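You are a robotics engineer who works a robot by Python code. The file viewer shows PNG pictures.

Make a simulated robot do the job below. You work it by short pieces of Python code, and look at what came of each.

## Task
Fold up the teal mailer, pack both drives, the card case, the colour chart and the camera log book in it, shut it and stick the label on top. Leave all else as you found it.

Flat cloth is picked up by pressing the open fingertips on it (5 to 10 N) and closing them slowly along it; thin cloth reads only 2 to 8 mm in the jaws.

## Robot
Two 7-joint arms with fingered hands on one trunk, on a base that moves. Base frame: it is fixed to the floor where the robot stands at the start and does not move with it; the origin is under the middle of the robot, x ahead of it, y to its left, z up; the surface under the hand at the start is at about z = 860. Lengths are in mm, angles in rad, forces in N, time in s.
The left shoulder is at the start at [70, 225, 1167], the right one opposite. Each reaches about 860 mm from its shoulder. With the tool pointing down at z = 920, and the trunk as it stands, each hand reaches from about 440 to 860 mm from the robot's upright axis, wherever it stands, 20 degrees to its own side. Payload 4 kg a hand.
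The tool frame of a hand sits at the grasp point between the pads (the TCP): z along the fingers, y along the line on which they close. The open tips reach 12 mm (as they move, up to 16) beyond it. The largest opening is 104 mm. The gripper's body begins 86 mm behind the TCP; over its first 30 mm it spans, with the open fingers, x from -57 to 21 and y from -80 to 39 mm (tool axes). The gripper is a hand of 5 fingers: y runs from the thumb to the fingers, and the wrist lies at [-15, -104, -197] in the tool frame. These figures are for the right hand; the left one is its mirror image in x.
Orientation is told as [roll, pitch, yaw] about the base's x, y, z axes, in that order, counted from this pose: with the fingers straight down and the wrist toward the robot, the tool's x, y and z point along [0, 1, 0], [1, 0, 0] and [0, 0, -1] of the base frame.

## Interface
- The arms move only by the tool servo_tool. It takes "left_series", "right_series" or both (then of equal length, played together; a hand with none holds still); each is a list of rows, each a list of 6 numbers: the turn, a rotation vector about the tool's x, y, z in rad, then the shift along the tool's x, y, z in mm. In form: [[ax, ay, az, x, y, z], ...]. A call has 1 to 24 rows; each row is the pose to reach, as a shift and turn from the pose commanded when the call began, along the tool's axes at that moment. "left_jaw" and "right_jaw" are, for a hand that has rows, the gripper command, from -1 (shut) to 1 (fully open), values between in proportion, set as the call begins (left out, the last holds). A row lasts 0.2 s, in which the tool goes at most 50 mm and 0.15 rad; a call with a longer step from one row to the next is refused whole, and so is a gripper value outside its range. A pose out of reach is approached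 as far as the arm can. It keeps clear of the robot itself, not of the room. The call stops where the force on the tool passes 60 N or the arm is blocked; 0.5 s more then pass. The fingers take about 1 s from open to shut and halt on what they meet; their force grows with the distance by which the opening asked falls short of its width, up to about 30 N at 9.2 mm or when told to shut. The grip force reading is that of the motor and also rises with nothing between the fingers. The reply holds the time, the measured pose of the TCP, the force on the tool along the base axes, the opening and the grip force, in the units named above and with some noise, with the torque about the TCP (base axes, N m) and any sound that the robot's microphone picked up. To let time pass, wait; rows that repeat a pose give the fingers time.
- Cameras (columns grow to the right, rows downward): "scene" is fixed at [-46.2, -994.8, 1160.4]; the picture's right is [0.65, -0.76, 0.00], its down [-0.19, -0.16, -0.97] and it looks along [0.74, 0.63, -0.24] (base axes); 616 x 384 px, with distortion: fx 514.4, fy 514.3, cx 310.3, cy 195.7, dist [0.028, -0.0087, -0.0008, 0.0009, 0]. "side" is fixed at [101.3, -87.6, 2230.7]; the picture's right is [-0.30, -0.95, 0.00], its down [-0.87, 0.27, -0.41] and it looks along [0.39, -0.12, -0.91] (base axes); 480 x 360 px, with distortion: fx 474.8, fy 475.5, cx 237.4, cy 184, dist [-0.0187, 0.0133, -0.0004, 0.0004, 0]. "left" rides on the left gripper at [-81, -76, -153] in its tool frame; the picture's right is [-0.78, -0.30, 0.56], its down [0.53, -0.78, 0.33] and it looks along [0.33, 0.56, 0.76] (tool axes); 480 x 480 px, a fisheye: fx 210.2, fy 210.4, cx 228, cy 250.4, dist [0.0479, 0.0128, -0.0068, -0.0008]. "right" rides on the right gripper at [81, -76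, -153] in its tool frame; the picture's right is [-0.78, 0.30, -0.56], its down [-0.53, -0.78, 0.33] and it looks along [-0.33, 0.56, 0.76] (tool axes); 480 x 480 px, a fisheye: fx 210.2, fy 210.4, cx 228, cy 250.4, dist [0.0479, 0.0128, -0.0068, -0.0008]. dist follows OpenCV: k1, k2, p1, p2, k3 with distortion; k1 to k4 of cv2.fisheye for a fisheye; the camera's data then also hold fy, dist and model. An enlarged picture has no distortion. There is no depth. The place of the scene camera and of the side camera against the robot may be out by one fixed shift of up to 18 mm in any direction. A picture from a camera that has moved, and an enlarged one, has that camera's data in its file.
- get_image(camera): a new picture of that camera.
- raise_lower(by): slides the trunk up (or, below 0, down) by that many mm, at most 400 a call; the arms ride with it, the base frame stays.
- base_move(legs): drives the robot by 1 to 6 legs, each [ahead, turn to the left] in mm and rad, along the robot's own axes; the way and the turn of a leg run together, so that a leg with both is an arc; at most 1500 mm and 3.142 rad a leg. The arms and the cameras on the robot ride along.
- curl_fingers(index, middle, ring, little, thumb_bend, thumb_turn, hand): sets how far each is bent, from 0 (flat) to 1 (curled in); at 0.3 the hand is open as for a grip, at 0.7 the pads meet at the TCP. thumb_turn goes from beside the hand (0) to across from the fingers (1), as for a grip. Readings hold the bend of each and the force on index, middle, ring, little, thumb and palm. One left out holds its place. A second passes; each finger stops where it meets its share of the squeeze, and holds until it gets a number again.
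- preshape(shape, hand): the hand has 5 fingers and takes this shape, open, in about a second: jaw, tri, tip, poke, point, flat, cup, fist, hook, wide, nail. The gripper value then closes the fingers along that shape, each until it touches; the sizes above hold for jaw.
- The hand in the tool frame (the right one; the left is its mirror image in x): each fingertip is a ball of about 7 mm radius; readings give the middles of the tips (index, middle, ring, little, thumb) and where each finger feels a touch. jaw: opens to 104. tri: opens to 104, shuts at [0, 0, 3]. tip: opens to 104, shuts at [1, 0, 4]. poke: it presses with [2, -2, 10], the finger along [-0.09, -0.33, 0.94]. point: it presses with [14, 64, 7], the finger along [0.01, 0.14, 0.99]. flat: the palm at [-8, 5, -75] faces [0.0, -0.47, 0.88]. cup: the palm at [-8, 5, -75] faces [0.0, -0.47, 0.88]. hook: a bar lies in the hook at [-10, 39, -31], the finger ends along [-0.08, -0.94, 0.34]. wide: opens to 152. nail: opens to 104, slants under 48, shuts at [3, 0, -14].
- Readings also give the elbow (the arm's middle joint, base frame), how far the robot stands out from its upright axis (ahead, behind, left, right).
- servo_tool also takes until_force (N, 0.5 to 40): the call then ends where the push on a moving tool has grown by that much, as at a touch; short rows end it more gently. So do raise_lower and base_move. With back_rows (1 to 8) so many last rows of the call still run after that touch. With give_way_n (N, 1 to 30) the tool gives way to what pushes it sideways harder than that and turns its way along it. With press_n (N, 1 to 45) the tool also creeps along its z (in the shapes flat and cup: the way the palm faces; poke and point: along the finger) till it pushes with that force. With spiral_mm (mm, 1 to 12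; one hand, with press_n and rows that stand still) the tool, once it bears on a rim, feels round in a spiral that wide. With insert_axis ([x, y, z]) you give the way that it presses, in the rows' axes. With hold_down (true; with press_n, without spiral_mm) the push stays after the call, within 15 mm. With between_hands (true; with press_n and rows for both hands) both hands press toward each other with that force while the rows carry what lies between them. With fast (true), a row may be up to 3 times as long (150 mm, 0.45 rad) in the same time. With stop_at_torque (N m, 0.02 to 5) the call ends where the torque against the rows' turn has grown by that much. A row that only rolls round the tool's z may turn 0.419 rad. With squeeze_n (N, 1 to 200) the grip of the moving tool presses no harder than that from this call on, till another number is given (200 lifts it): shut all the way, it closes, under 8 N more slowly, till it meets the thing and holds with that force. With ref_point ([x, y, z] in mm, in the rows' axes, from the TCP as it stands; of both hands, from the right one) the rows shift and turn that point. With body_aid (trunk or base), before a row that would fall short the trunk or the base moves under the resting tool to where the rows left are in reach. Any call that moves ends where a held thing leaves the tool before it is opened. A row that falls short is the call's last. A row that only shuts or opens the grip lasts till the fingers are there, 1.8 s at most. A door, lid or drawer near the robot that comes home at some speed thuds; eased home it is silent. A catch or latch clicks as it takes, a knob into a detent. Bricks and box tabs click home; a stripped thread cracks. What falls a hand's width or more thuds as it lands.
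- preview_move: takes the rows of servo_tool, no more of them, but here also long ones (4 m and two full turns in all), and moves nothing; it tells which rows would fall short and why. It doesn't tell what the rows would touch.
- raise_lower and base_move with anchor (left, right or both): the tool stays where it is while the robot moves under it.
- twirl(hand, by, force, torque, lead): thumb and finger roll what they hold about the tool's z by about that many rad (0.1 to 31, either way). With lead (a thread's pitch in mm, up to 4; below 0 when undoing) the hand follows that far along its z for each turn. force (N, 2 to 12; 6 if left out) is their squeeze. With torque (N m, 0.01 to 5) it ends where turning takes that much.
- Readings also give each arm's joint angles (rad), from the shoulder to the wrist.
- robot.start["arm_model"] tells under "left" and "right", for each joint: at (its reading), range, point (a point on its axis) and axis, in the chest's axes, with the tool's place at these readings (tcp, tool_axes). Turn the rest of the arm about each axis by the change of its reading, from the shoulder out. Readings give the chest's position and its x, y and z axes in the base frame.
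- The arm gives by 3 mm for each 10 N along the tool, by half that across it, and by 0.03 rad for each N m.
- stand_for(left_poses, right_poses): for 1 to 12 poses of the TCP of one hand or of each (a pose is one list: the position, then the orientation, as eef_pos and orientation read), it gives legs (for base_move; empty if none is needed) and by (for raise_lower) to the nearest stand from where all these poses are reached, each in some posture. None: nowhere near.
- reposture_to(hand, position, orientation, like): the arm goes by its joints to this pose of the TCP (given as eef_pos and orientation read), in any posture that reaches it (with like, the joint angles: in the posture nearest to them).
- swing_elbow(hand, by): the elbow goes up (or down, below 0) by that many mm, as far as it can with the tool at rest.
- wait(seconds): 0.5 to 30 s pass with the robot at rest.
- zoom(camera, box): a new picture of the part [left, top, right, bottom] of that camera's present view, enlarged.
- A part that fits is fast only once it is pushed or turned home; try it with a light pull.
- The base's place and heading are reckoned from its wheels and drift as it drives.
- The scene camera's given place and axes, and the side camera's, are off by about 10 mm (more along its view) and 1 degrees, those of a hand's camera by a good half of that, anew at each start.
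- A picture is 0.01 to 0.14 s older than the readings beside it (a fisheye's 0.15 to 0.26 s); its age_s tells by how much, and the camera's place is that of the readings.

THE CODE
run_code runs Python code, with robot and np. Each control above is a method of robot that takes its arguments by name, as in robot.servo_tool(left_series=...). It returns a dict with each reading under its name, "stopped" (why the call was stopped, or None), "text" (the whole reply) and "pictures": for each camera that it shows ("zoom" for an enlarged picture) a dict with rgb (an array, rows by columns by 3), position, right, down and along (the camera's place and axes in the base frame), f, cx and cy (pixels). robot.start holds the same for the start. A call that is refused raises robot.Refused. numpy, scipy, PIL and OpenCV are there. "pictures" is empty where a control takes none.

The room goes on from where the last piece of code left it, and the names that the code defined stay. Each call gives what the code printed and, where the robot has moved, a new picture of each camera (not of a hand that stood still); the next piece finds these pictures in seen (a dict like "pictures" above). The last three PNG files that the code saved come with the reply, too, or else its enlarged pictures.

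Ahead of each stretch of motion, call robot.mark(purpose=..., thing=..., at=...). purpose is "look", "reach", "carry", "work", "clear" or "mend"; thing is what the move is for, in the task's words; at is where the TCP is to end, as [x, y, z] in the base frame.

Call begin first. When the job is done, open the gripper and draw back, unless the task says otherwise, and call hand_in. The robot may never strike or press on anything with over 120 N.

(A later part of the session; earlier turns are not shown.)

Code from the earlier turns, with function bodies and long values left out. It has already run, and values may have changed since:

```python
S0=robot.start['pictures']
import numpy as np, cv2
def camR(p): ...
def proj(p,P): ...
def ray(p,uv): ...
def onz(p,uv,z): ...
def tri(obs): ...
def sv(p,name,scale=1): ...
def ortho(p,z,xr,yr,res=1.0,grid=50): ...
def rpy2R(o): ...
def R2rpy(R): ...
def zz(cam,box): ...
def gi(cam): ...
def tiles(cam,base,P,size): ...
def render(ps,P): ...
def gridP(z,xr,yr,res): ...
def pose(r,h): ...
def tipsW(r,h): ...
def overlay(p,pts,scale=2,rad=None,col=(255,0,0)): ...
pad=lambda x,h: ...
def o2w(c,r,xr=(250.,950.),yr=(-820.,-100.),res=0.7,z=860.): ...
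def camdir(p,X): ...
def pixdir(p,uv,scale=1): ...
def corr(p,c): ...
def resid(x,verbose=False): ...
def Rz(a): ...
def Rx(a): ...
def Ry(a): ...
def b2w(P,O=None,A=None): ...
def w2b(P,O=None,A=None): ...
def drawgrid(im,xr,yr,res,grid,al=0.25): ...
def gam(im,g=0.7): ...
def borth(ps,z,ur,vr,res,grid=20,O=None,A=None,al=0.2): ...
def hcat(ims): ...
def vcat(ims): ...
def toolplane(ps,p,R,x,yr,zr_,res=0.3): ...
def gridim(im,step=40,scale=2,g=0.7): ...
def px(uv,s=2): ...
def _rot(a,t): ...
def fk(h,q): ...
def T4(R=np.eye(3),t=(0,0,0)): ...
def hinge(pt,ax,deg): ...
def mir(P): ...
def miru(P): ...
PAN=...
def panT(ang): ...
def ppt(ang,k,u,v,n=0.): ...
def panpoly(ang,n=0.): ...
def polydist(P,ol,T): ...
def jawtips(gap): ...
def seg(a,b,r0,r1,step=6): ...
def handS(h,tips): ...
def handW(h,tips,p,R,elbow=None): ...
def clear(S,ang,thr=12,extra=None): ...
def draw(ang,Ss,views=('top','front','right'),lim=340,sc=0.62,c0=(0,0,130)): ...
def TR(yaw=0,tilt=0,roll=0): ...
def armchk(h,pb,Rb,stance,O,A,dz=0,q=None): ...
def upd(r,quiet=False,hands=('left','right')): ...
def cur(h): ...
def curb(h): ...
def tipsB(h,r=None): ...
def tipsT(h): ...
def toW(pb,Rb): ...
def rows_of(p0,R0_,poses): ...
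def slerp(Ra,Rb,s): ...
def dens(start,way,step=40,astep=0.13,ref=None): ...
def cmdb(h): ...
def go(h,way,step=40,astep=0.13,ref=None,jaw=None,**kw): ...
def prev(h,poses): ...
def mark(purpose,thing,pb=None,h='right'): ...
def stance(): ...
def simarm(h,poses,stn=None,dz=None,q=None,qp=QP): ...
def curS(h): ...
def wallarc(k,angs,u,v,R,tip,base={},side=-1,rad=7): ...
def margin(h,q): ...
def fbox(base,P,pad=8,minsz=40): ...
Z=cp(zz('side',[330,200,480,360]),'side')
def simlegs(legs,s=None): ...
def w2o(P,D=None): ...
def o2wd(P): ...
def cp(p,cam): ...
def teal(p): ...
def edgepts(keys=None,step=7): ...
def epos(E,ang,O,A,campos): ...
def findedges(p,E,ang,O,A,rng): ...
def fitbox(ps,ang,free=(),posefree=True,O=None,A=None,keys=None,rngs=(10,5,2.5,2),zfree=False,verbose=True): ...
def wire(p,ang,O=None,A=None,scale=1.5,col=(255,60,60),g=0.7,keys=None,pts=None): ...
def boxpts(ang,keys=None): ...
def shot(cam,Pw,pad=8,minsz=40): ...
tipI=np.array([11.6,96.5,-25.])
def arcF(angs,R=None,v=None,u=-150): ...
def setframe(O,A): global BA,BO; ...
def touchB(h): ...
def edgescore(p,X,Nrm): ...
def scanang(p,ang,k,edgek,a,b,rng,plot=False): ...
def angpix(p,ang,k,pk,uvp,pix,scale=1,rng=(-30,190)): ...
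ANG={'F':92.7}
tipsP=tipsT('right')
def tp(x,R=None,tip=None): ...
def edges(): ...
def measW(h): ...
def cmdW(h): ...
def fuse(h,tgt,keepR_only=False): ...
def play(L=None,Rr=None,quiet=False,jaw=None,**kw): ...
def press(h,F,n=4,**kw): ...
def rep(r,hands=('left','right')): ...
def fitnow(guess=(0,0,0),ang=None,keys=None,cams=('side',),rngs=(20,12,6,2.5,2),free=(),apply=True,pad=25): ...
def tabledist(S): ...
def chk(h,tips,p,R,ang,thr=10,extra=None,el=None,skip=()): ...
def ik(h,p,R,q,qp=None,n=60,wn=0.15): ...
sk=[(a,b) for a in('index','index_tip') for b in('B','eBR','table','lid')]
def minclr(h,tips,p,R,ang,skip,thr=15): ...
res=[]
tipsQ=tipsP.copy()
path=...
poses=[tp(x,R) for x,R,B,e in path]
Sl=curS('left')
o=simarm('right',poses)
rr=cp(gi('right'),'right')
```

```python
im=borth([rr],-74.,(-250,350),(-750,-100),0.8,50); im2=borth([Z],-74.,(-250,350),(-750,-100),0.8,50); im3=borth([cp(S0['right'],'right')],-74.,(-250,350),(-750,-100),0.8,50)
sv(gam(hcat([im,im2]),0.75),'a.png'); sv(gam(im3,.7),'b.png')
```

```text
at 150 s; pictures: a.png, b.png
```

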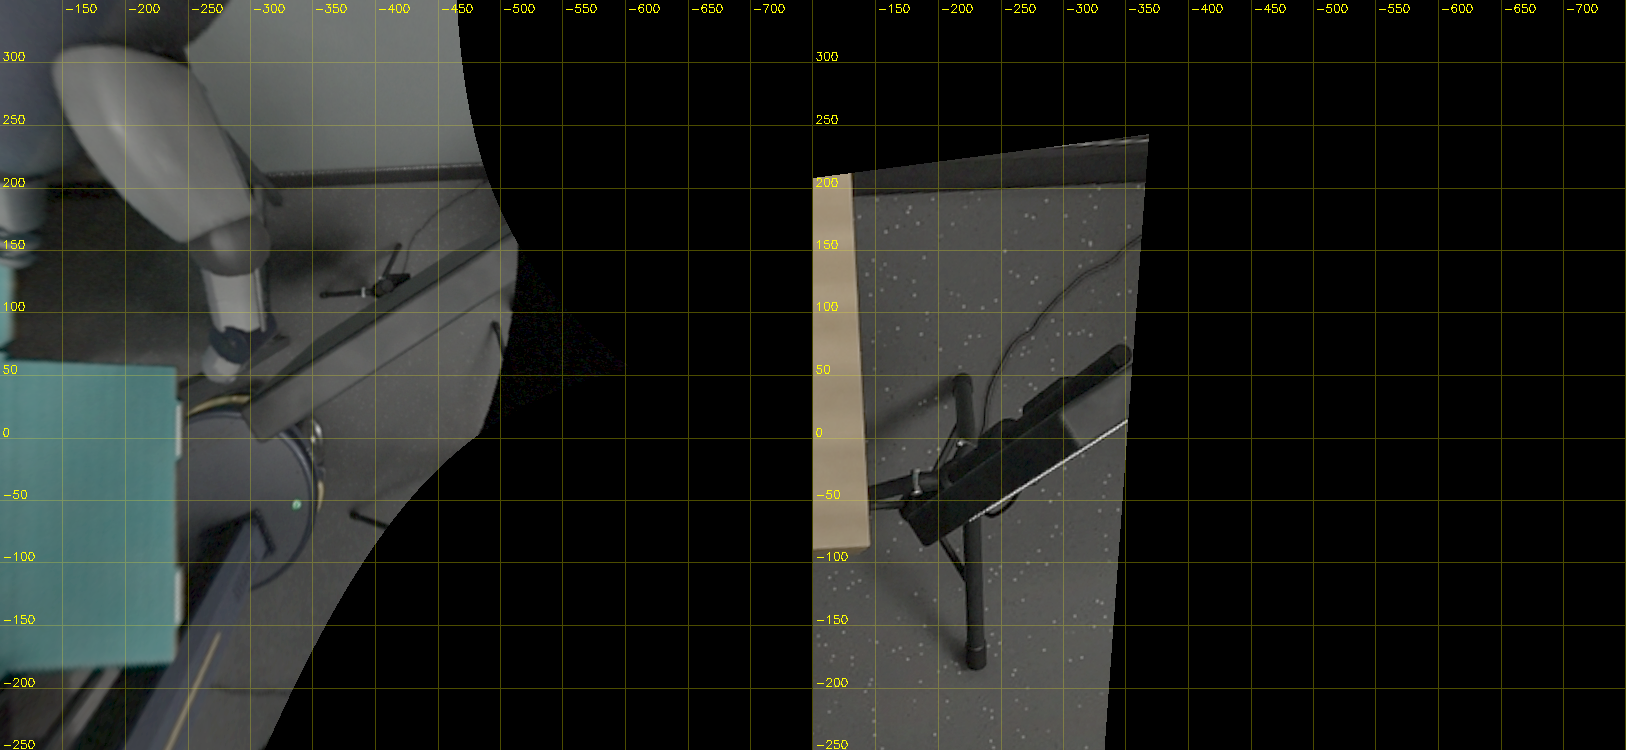

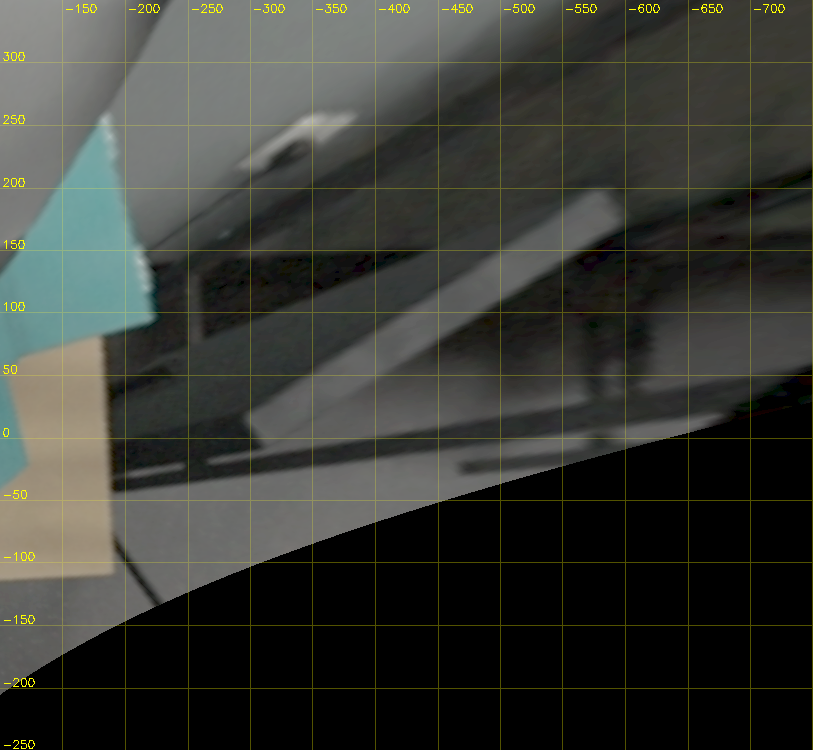

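```python
LIGHT=np.array([o2wd(b2w([5,-305,-92.])),o2wd(b2w([185,-590,-92.]))])
def obst():
    a,b=w2b(w2o(LIGHT)); return {'light':seg(a,b,22,22,12)}
path[2]=((136,-160,-24),TR(91,14,7),0,5)
for i in (3,4,5): path[i]=(path[i][0],TR(90,17,6))+path[i][2:]
path[6]=(path[6][0],TR(91,17,6))+path[6][2:]
poses=[tp(x,R) for x,R,B,e in path]
print([chk('right',tipsQ,p,R,{},60,obst(),skip=[(a,k) for a in handS('right',tipsQ) for k in list(PAN)+['table']])[:1] for p,R in poses[:5]])
mark('reach','back wall of the teal mailer',poses[3][0])
upd(robot.curl_fingers(thumb_bend=0.3,thumb_turn=0.97,hand='right'),True)
r=go('right',[poses[0],poses[1],poses[2],(*tp((136,-130,-19),path[3][1]),18)],step=24,ref=tipI,quiet=True); print(tipsB('right'))
r=go('right',[poses[3]],step=6,ref=tipI,quiet=True); print(tipsB('right')[0],touchB('right'))
mark('work','back wall of the teal mailer',poses[-1][0])
r=go('right',poses[4:6],step=6,ref=tipI); print(tipsB('right')[0],touchB('right'),r['right_bend'])
an={**ANG,'B':16,'eBR':20}
sd=shot('side',boxpts(an)); a,_,_=fitbox([sd],an,free=('B','lid'),posefree=False,keys=['lid','tuck','fL','fR','eBL'],rngs=(20,10,5,3))
pr_=shot('right',boxpts(an,['eBR','fR','B']))
sv(hcat([wire(pr_,a,scale=1.5),wire(sd,a,scale=1.7)]),'a.png')
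```

```text
[[], [], [], [], []]
[[ 133.3 -129.   -19.6]
 [ 156.8 -237.2  -18.6]
 [ 171.  -241.8  -15.5]
 [ 183.8 -242.6  -13.9]
 [ 133.6 -271.4  -89.3]]
[ 134.4 -121.7  -19.7] []
t=155.6 stopped=None
  L [-17.8  43.7  10.8] F [-0.4 -0.2 17.8] gap 98.9 ff [15.6, 0.1, 0.0, 0.1, 3.2, 0.0] q [ 0.86  0.09 -1.04  1.65  1.15 -1.32 -0.77]
  R [ 145.2 -203.8  -45.4] F [-0.5  0.6 -5.5] gap 140.4 ff [5.2, 0.0, 0.1, 0.1, 0.0, 0.0] q [ 0.7   1.22 -0.95  1.13  2.41 -1.26 -1.61]
[ 139.  -121.     3.6] [[134.8, -119.3, 9.3], None, None, None, None] [0.03, 1.0, 1.0, 1.0, 0.3, 0.95]
fit: shift(box) [0. 0. 0.] turn 0.00 {'B': (11.3, 0), 'lid': (1.9, 1)} n 117 med 1.35
at 156 s; pictures: scene, right, side, a.png
```

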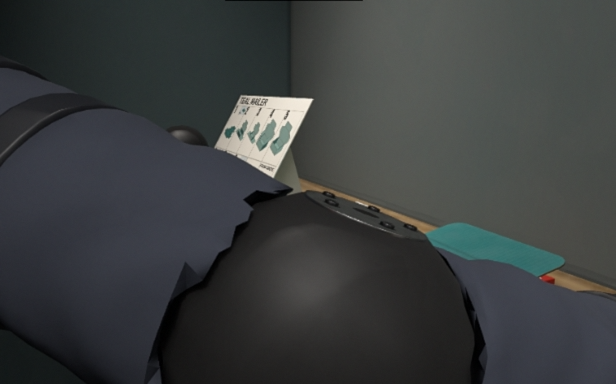

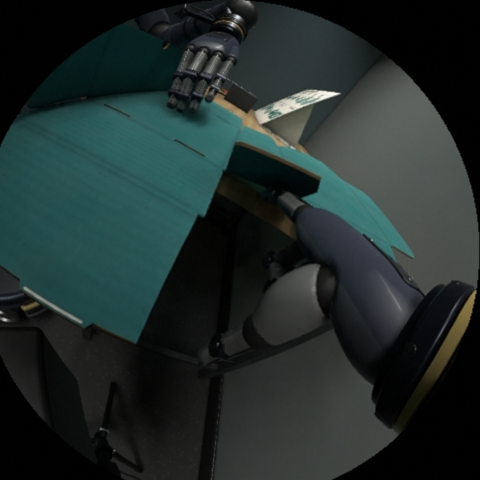

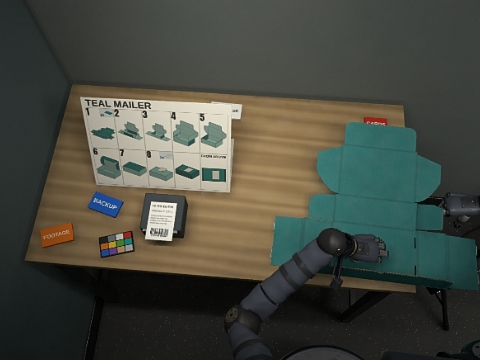

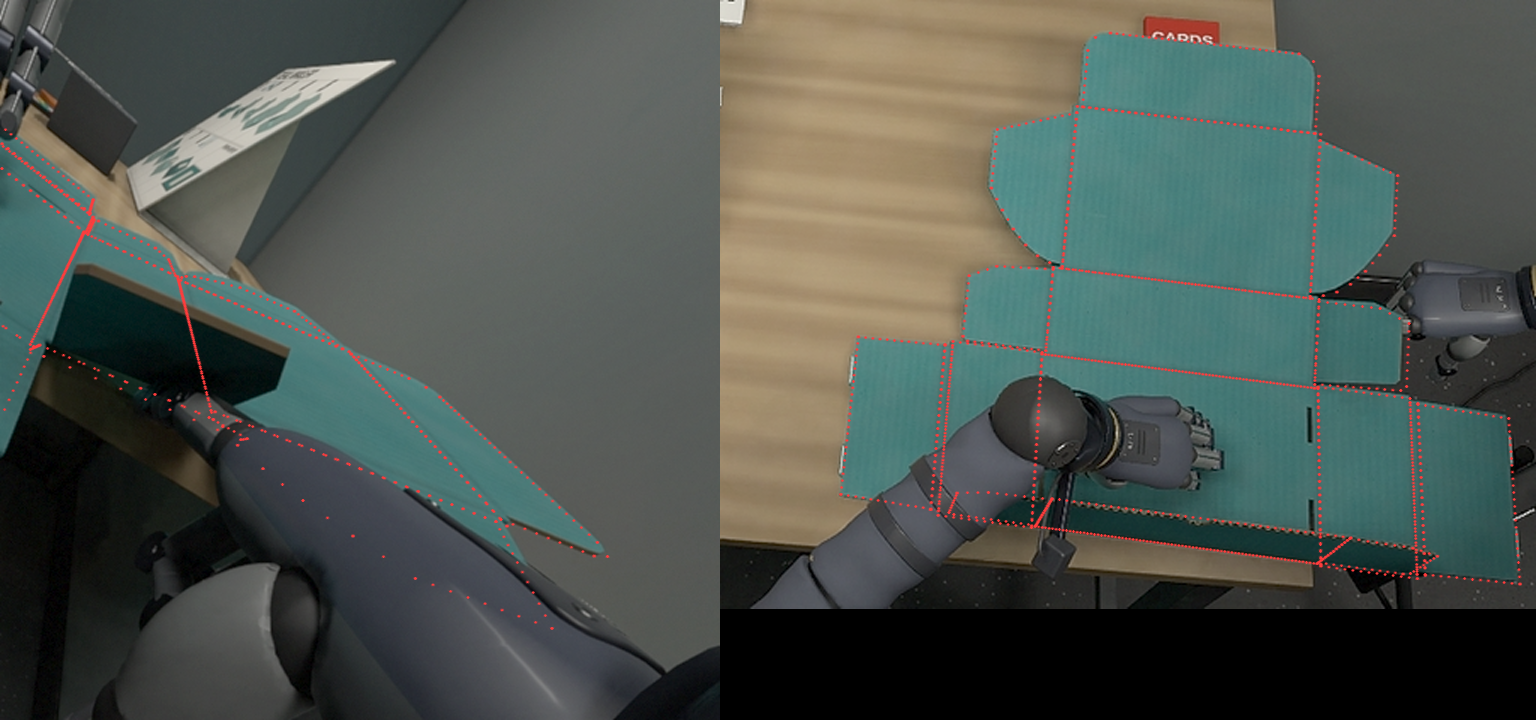

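```python
a,O,A=fitbox([sd],{**ANG,'B':12,'eBR':20},free=('B','lid','oR'),keys=['lid','tuck','fL','fR','eBL','oL','iL','iR','oR'],rngs=(8,5,3,2))
pr2=shot('right',boxpts({'B':12,'eBR':40},['eBR']),15)
setframe(O,A)
print(angpix(pr_,a,'eBR','eBR',(147,-200.8),(290,352),1.5),angpix(pr_,a,'eBR','eBR',(89,-200.8),(90,268),1.5))
print(tipsB('right')[0],touchB('right'))
sd2=shot('side',boxpts({'B':12,'eBR':40},['eBR']),15)
sv(hcat([wire(pr2,{**a,'eBR':35},scale=1.5,g=.5,pts=tipsB('right')[0]),wire(sd2,{**a,'eBR':35},scale=1.7)]),'a.png')
```

```text
fit: shift(box) [0.7 1.1 0. ] turn 0.42 {'B': (14.7, 0), 'lid': (-3.0, 1), 'oR': (-0.5, 16)} n 223 med 0.52
(np.float64(35.5), np.float64(6.8)) (np.float64(168.5), np.float64(6.7))
[ 137.4 -123.1    3.6] [[133.2, -121.4, 9.3], None, None, None, None]
at 156 s; pictures: a.png
```

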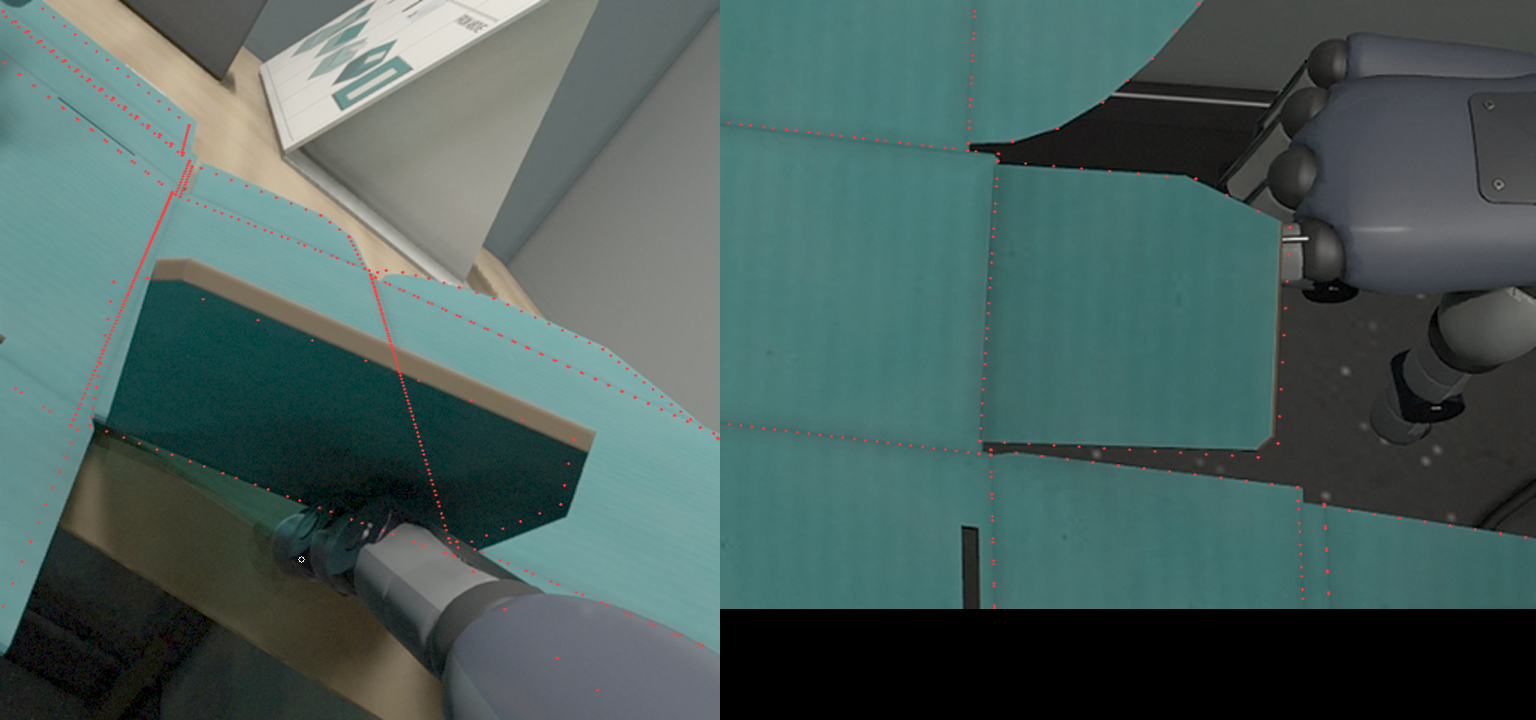

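```python
r=press('left',25,3,hold_down=True,quiet=True)
def barc(B,R,r_=65,v=-107,over=6): return tp(ppt({'B':B},'B',81.5+r_,v,-8.6+over),R)
Rn=cmdb('right')[1]
way=[tp((141,-119,20),Rn),tp((142,-111,25),TR(91,17,6)),barc(34,TR(92,17,6),66),barc(44,TR(93,16,6)),barc(54,TR(96,16,6)),barc(64,TR(98,15,5),64)]
print([(p+R@tipI).round() for p,R in way])
mark('work','back wall of the teal mailer',poses[-1][0])
r=go('right',way,step=8,ref=tipI); print(tipsB('right')[0],touchB('right'),r['right_bend'],touchB('left'))
an={**ANG,'B':62,'eBR':15}
sd=shot('side',boxpts(an)); a,O,A=fitbox([sd],an,free=('B','lid','oR'),keys=['lid','tuck','fL','fR','eBL','oL','iL','iR','oR'],rngs=(20,10,5,3))
pr_=cp(gi('right'),'right')
sv(hcat([wire(pr_,a,O,A,scale=1.5),wire(sd,a,O,A,scale=1.7)]),'a.png')
```

```text
[array([ 141., -119.,   20.]), array([ 142., -111.,   25.]), array([ 138., -107.,   36.]), array([ 130., -107.,   45.]), array([ 122., -107.,   52.]), array([ 112., -107.,   58.])]
t=159.7 stopped=None
  L [-15.3  45.5  10.4] F [ 2.2  2.4 24.6] gap 98.7 ff [21.9, 0.1, 0.0, 0.0, 3.1, 0.1] q [ 0.85  0.09 -1.03  1.64  1.15 -1.3  -0.78]
  R [ 133.6 -190.5    8.5] F [ 3.9 -0.3 -0.3] gap 134.3 ff [4.2, 0.1, 0.0, 0.0, 0.0, 0.0] q [ 0.8   1.24 -0.93  1.22  2.33 -1.38 -1.53]
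[ 115.5 -111.9   47.8] [[110.1, -113.5, 52.2], None, None, None, None] [0.08, 1.0, 1.0, 1.0, 0.3, 0.95] [[-22.2, -12.7, 2.4], None, None, None, [-17.4, 109.5, 2.6]]
fit: shift(box) [0.  3.5 0. ] turn 1.81 {'B': (70.2, 0), 'lid': (-1.7, 1), 'oR': (-0.5, 11)} n 220 med 0.35
at 160 s; pictures: scene, right, side, a.png
```

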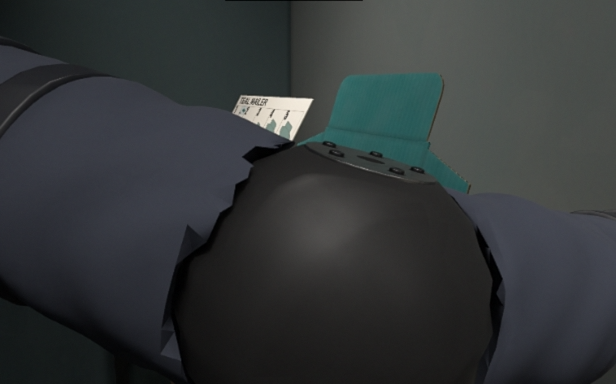

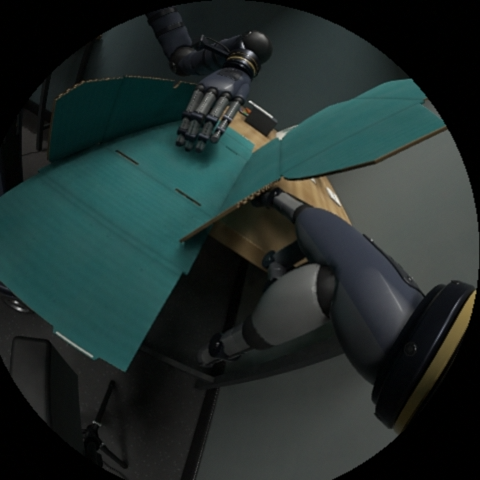

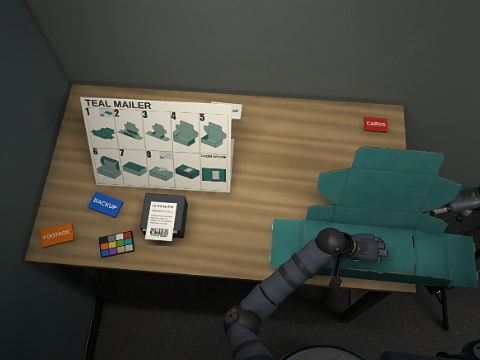

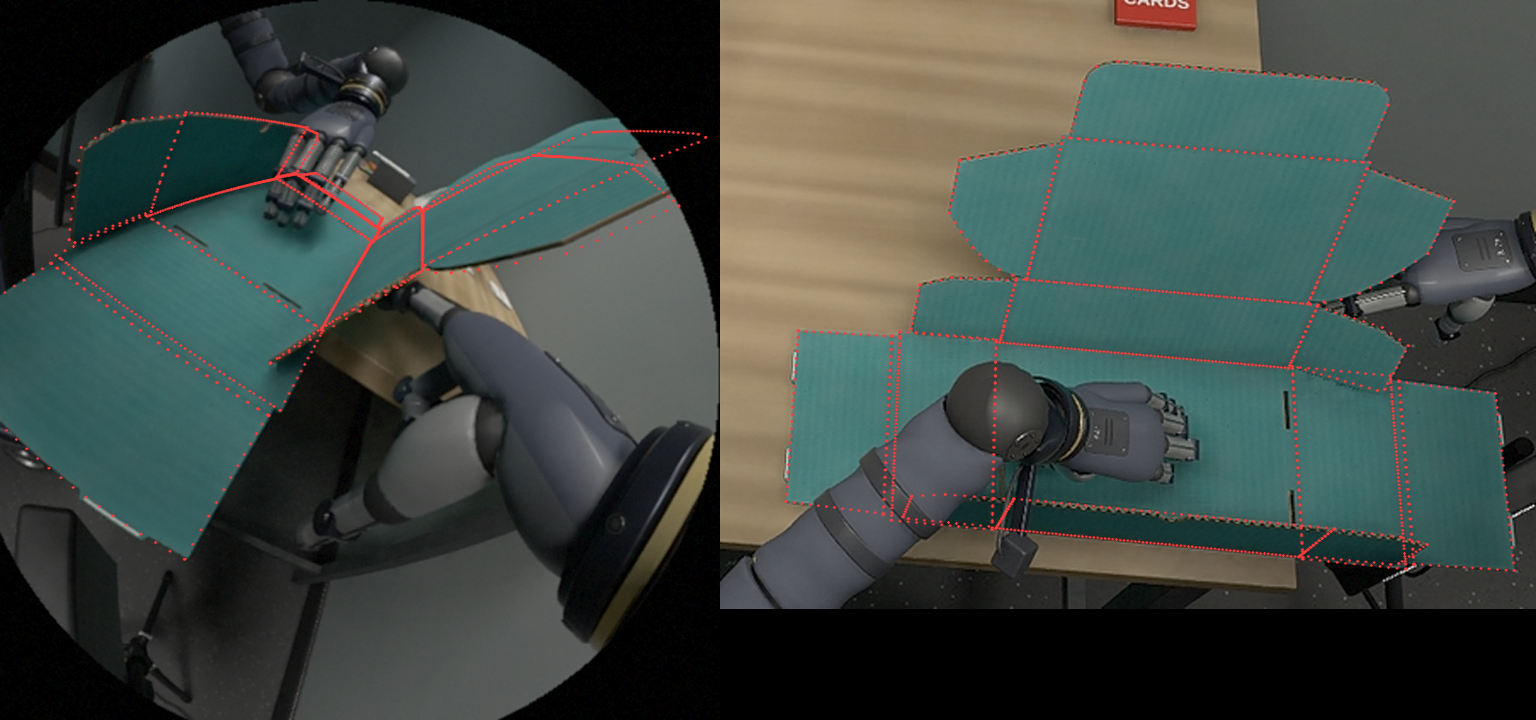

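```python
setframe(O,A)
way=[barc(74,TR(100,12,4),64,over=6),barc(86,TR(101,8,2),64),barc(99,TR(102,4,0),64),barc(112,TR(102,0,0),64)]
print(tipsB('right')[0],[(p+R@tipI).round() for p,R in way])
r=go('right',way,step=8,ref=tipI); print(tipsB('right')[0],touchB('right'),r['right_bend'],touchB('left'))
an={**ANG,'B':114,'eBR':10,'lid':-2}
sd=shot('side',boxpts(an)); a,O,A=fitbox([sd],an,keys=['oL','iL','iR','oR'],rngs=(8,5,3))
pr_=cp(gi('right'),'right')
sv(hcat([wire(pr_,an,O,A,scale=1.5),wire(sd,an,O,A,scale=1.7)]),'a.png')
```

```text
[ 111.8 -119.    47.8] [array([ 102., -107.,   62.]), array([  89., -107.,   65.]), array([  74., -107.,   65.]), array([  60., -107.,   62.])]
t=163.1 stopped=None
  L [-17.4  41.1  10.2] F [-0.8  2.7 24.8] gap 98.8 ff [21.2, 0.0, 0.1, 0.1, 3.3, 0.0] q [ 0.85  0.09 -1.03  1.64  1.16 -1.31 -0.79]
  R [  92.1 -200.3   37.4] F [ 3.3 -1.   0.1] gap 149.1 ff [2.7, 0.0, 0.1, 0.1, 0.0, 0.1] q [ 0.85  1.39 -0.94  1.58  2.08 -1.31 -1.36]
[  69.1 -102.6   68.7] [[63.5, -102.0, 67.9], None, None, None, None] [0.0, 1.0, 1.0, 1.0, 0.3, 0.95] [[-24.7, -17.3, 2.3], None, None, None, [-17.1, 105.9, 2.1]]
fit: shift(box) [-1.   0.8  0. ] turn -0.18 {} n 113 med 1.28
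at 163 s; pictures: scene, right, side, a.png
```

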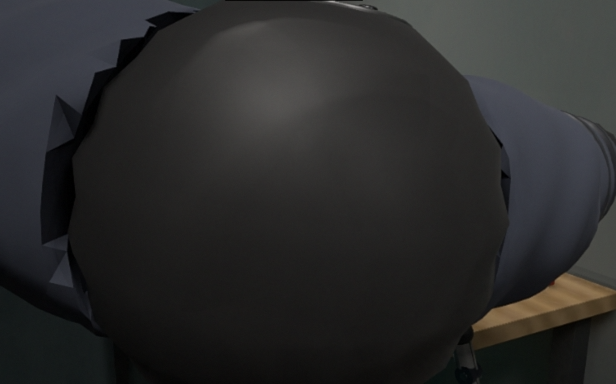

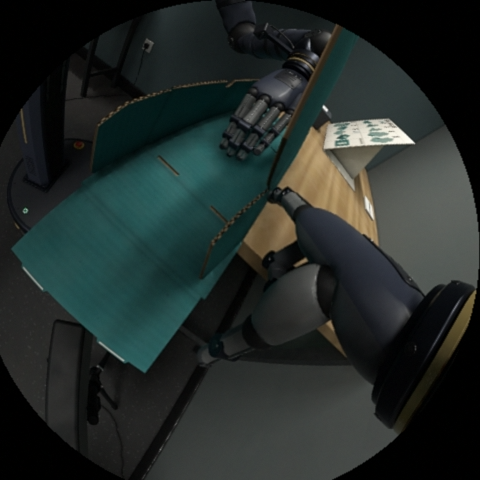

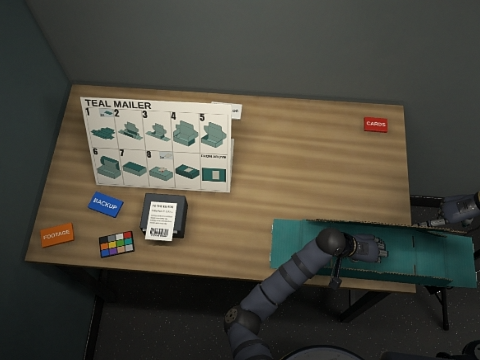

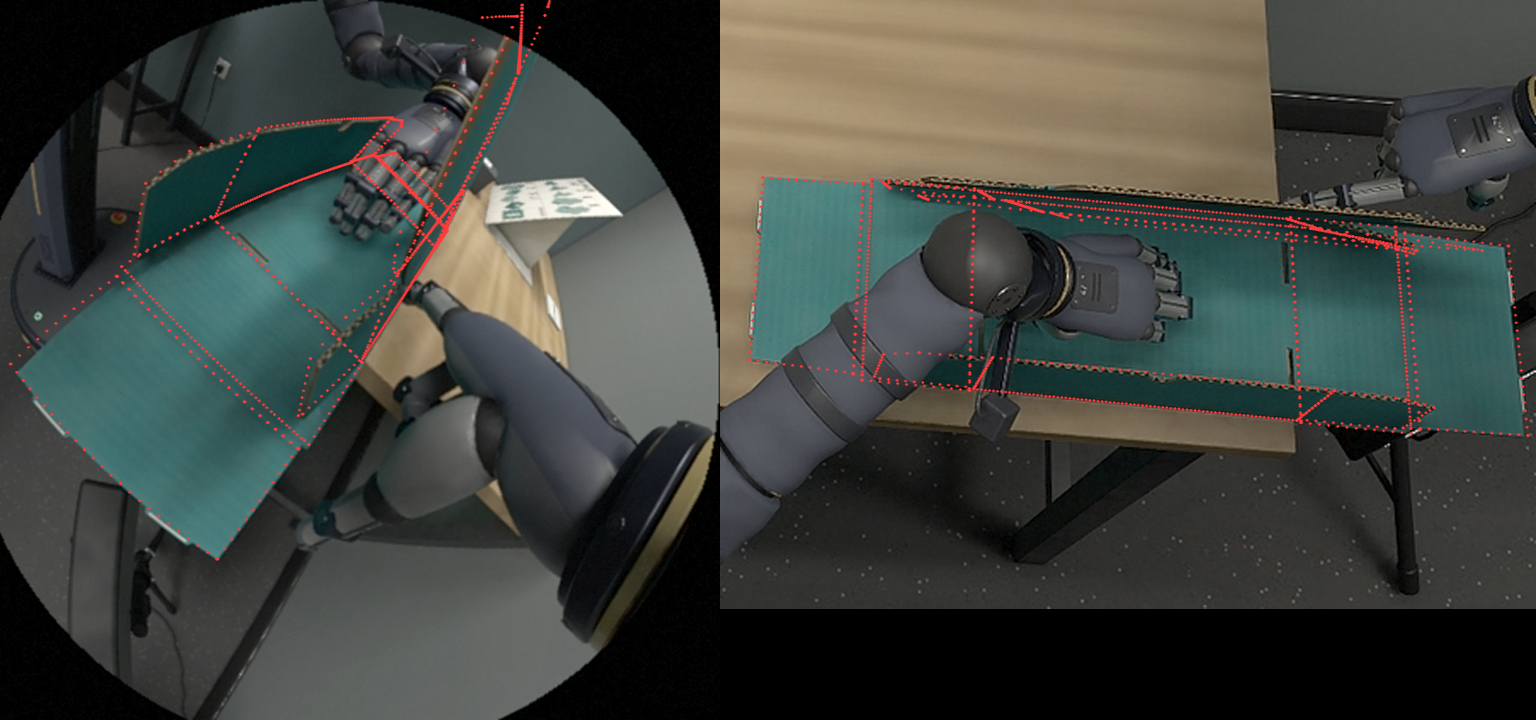

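```python
print('elbow to scene camera',np.linalg.norm(np.array(r['right_elbow'])-S0['scene']['position']))
way=[barc(119,TR(102,-2,0),64,over=7),barc(125,TR(102,-3,0),64,over=9)]
r=go('right',way+[way[-1]]*1,step=4,ref=tipI); t=touchB('right')[0]; print(tipsB('right')[0],t,r['right_bend'],touchB('left'))
print('by touch',90+np.degrees(np.arctan2(81.5-t[0]+1.5,t[2]-1.4)))
an={**ANG,'B':122,'eBR':6,'lid':-10}
sd=shot('side',boxpts(an,['eBL','eBR','lid','tuck','fL','fR','base']),6)
pr_=shot('right',boxpts(an,['B','eBR']),10); pl_=cp(gi('left'),'left')
print(scanang(sd,an,'B','eBL',(162.5,128),(159.5,175),(100,135)))
sv(hcat([wire(pr_,an,scale=1.5),wire(sd,an,scale=1.9)]),'a.png'); sv(wire(pl_,an,scale=1.8),'b.png')
```

```text
elbow to scene camera 138.40798387376358
t=165.0 stopped=None
  L [-17.1  41.5  10.1] F [ 0.2  1.3 25. ] gap 98.8 ff [21.1, 0.0, 0.0, 0.0, 3.9, 0.0] q [ 0.85  0.09 -1.03  1.64  1.16 -1.31 -0.79]
  R [  78.5 -197.5   37.9] F [ 7.7 -0.   5.1] gap 143.8 ff [10.0, 0.0, 0.1, 0.0, 0.1, 0.0] q [ 0.83  1.43 -0.95  1.66  2.07 -1.27 -1.31]
[  50.3 -104.8   59.4] [45.7, -99.5, 58.6] [0.0, 1.0, 1.0, 1.0, 0.3, 0.95] [[-25.2, -16.4, 2.3], None, None, None, [-17.6, 105.4, 2.6]]
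by touch 123.10828634843352
line 119.0 (0.114)  step 110.6 (0.274)
at 165 s; pictures: scene, right, side, a.png, b.png
```

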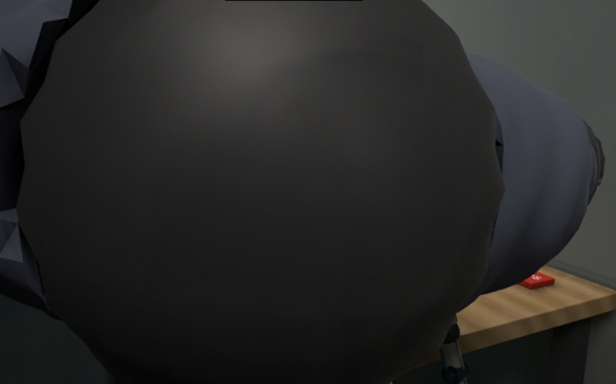

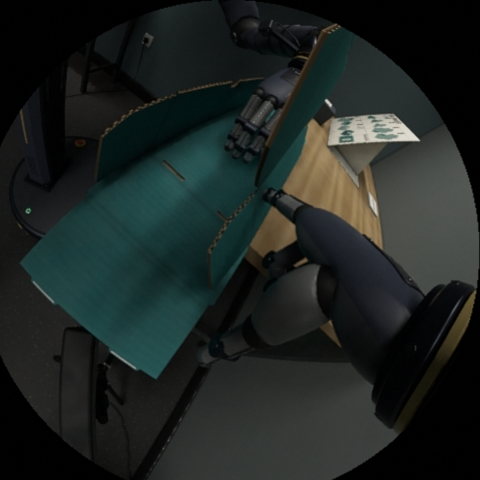

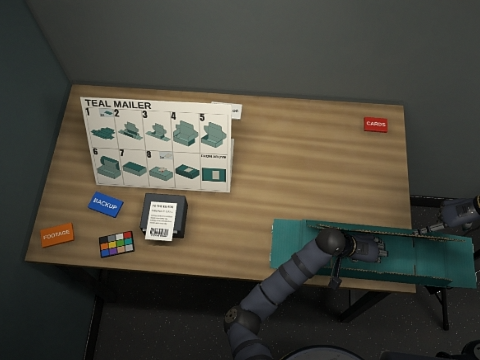

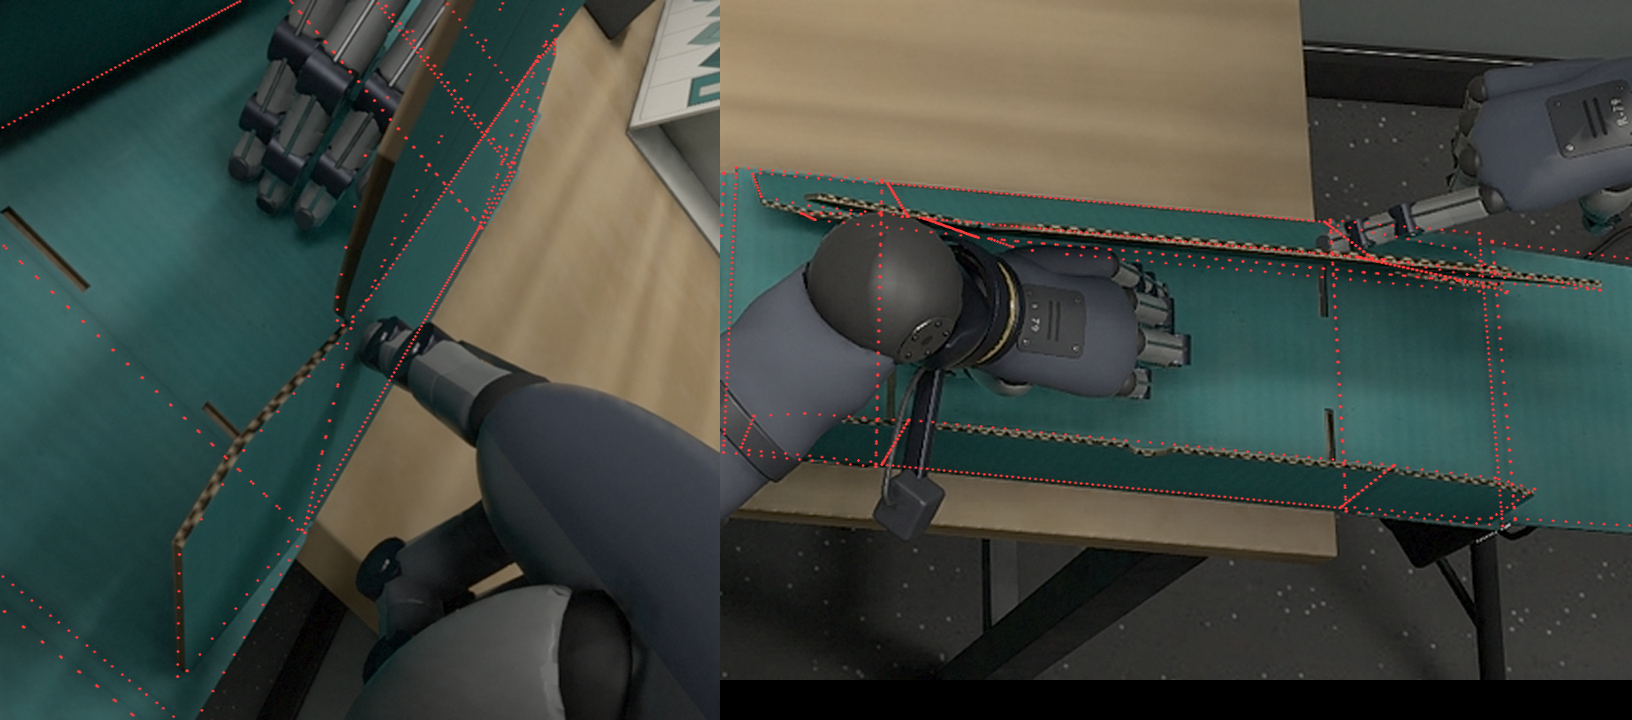

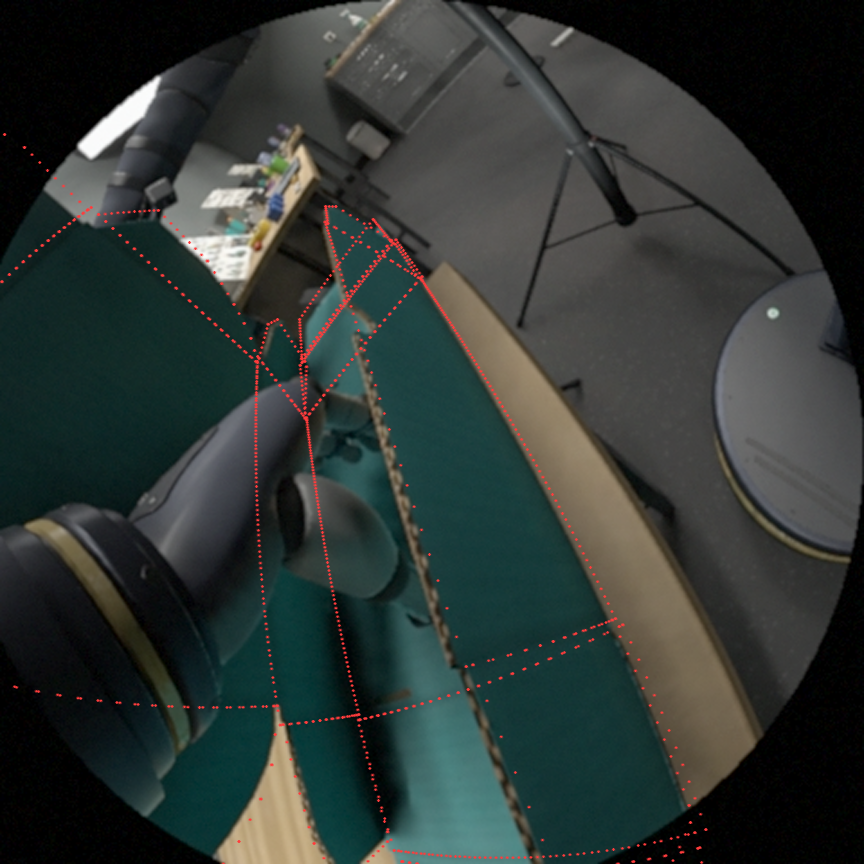

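```python
way=[barc(129.5,TR(102,-3,0),64,over=9.5)]
r=go('right',way+[way[-1]]*1,step=3,ref=tipI); t=touchB('right')[0]; print(tipsB('right')[0],t,r['right_bend'])
print('by touch',90+np.degrees(np.arctan2(81.5-t[0]+1.5,t[2]-1.4)))
an={**ANG,'B':125,'eBR':6,'lid':-15}
sd=shot('side',boxpts(an,['eBL','eBR','lid','tuck','fL','fR','base']),6)
print(scanang(sd,an,'B','eBL',(162.5,128),(159.5,175),(100,135)))
i0=wire(sd,an,scale=1.7)
way=[barc(a,TR(101,0,0),64,over=o_) for a,o_ in ((122,7),(113,4),(104,2),(95,0),(86,0),(77,0))]
mark('clear','back wall of the teal mailer',way[-1][0])
r=go('right',way+[way[-1]],step=8,ref=tipI); print(touchB('right'),'elbow to cam',np.linalg.norm(np.array(r['right_elbow'])-S0['scene']['position']))
an={**ANG,'B':88,'eBR':6,'lid':-3}
sd=shot('side',boxpts(an),6)
a,O,A=fitbox([sd],an,free=('B','lid','oR','eBR'),keys=['lid','tuck','fL','fR','eBL','eBR','oL','iL','iR','oR'],rngs=(20,10,5,3,2))
sv(hcat([i0,wire(sd,a,O,A,scale=1.7)]),'a.png')
pr_=shot('right',boxpts(an,['B','eBR']),10); pl_=cp(gi('left'),'left')
sv(hcat([wire(pr_,a,O,A,scale=1.5),wire(pl_,a,O,A,scale=1.5)]),'b.png')
print([onz(pl_,px(x,1.8),0.) for x in ((520,325),(790,272))])
```

```text
t=166.3 stopped=None
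  L [-17.8  41.   10.2] F [-2.5  3.1 23.8] gap 98.8 ff [22.5, 0.1, 0.0, 0.0, 3.7, 2.3] q [ 0.85  0.09 -1.03  1.65  1.16 -1.31 -0.79]
  R [  74.5 -203.7   31.5] F [11.4 -2.6  3.9] gap 149.0 ff [10.8, 0.0, 0.1, 0.0, 0.0, 0.0] q [ 0.81  1.45 -0.95  1.67  2.07 -1.24 -1.32]
[  47.8 -104.8   58.1] [42.3, -106.1, 56.0] [0.0, 1.0, 1.0, 1.0, 0.3, 0.95]
by touch 126.7016285862668
line 120.5 (0.127)  step 112.3 (0.279)
t=170.1 stopped=None
  L [-17.7  41.1  10.2] F [-1.7  1.5 25.2] gap 98.7 ff [21.1, 0.0, 0.0, 0.1, 3.9, 0.0] q [ 0.86  0.09 -1.03  1.64  1.16 -1.31 -0.79]
  R [ 132.4 -202.6   33.9] F [-0.5  0.4 -0.5] gap 143.6 ff [0.1, 0.1, 0.0, 0.0, 0.0, 0.1] q [ 0.95  1.27 -0.98  1.38  2.04 -1.4  -1.4 ]
[] elbow to cam 181.42847075362786
fit: shift(box) [-1.  -0.4  0. ] turn -0.37 {'B': (91.0, 0), 'lid': (-4.4, 1), 'oR': (-2.6, 11), 'eBR': (5.2, 14)} n 235 med 0.44
[array([  -15.1, -1365.1,     0. ]), array([-453.9, -588.1,    0. ])]
at 170 s; pictures: scene, right, side, a.png, b.png
```

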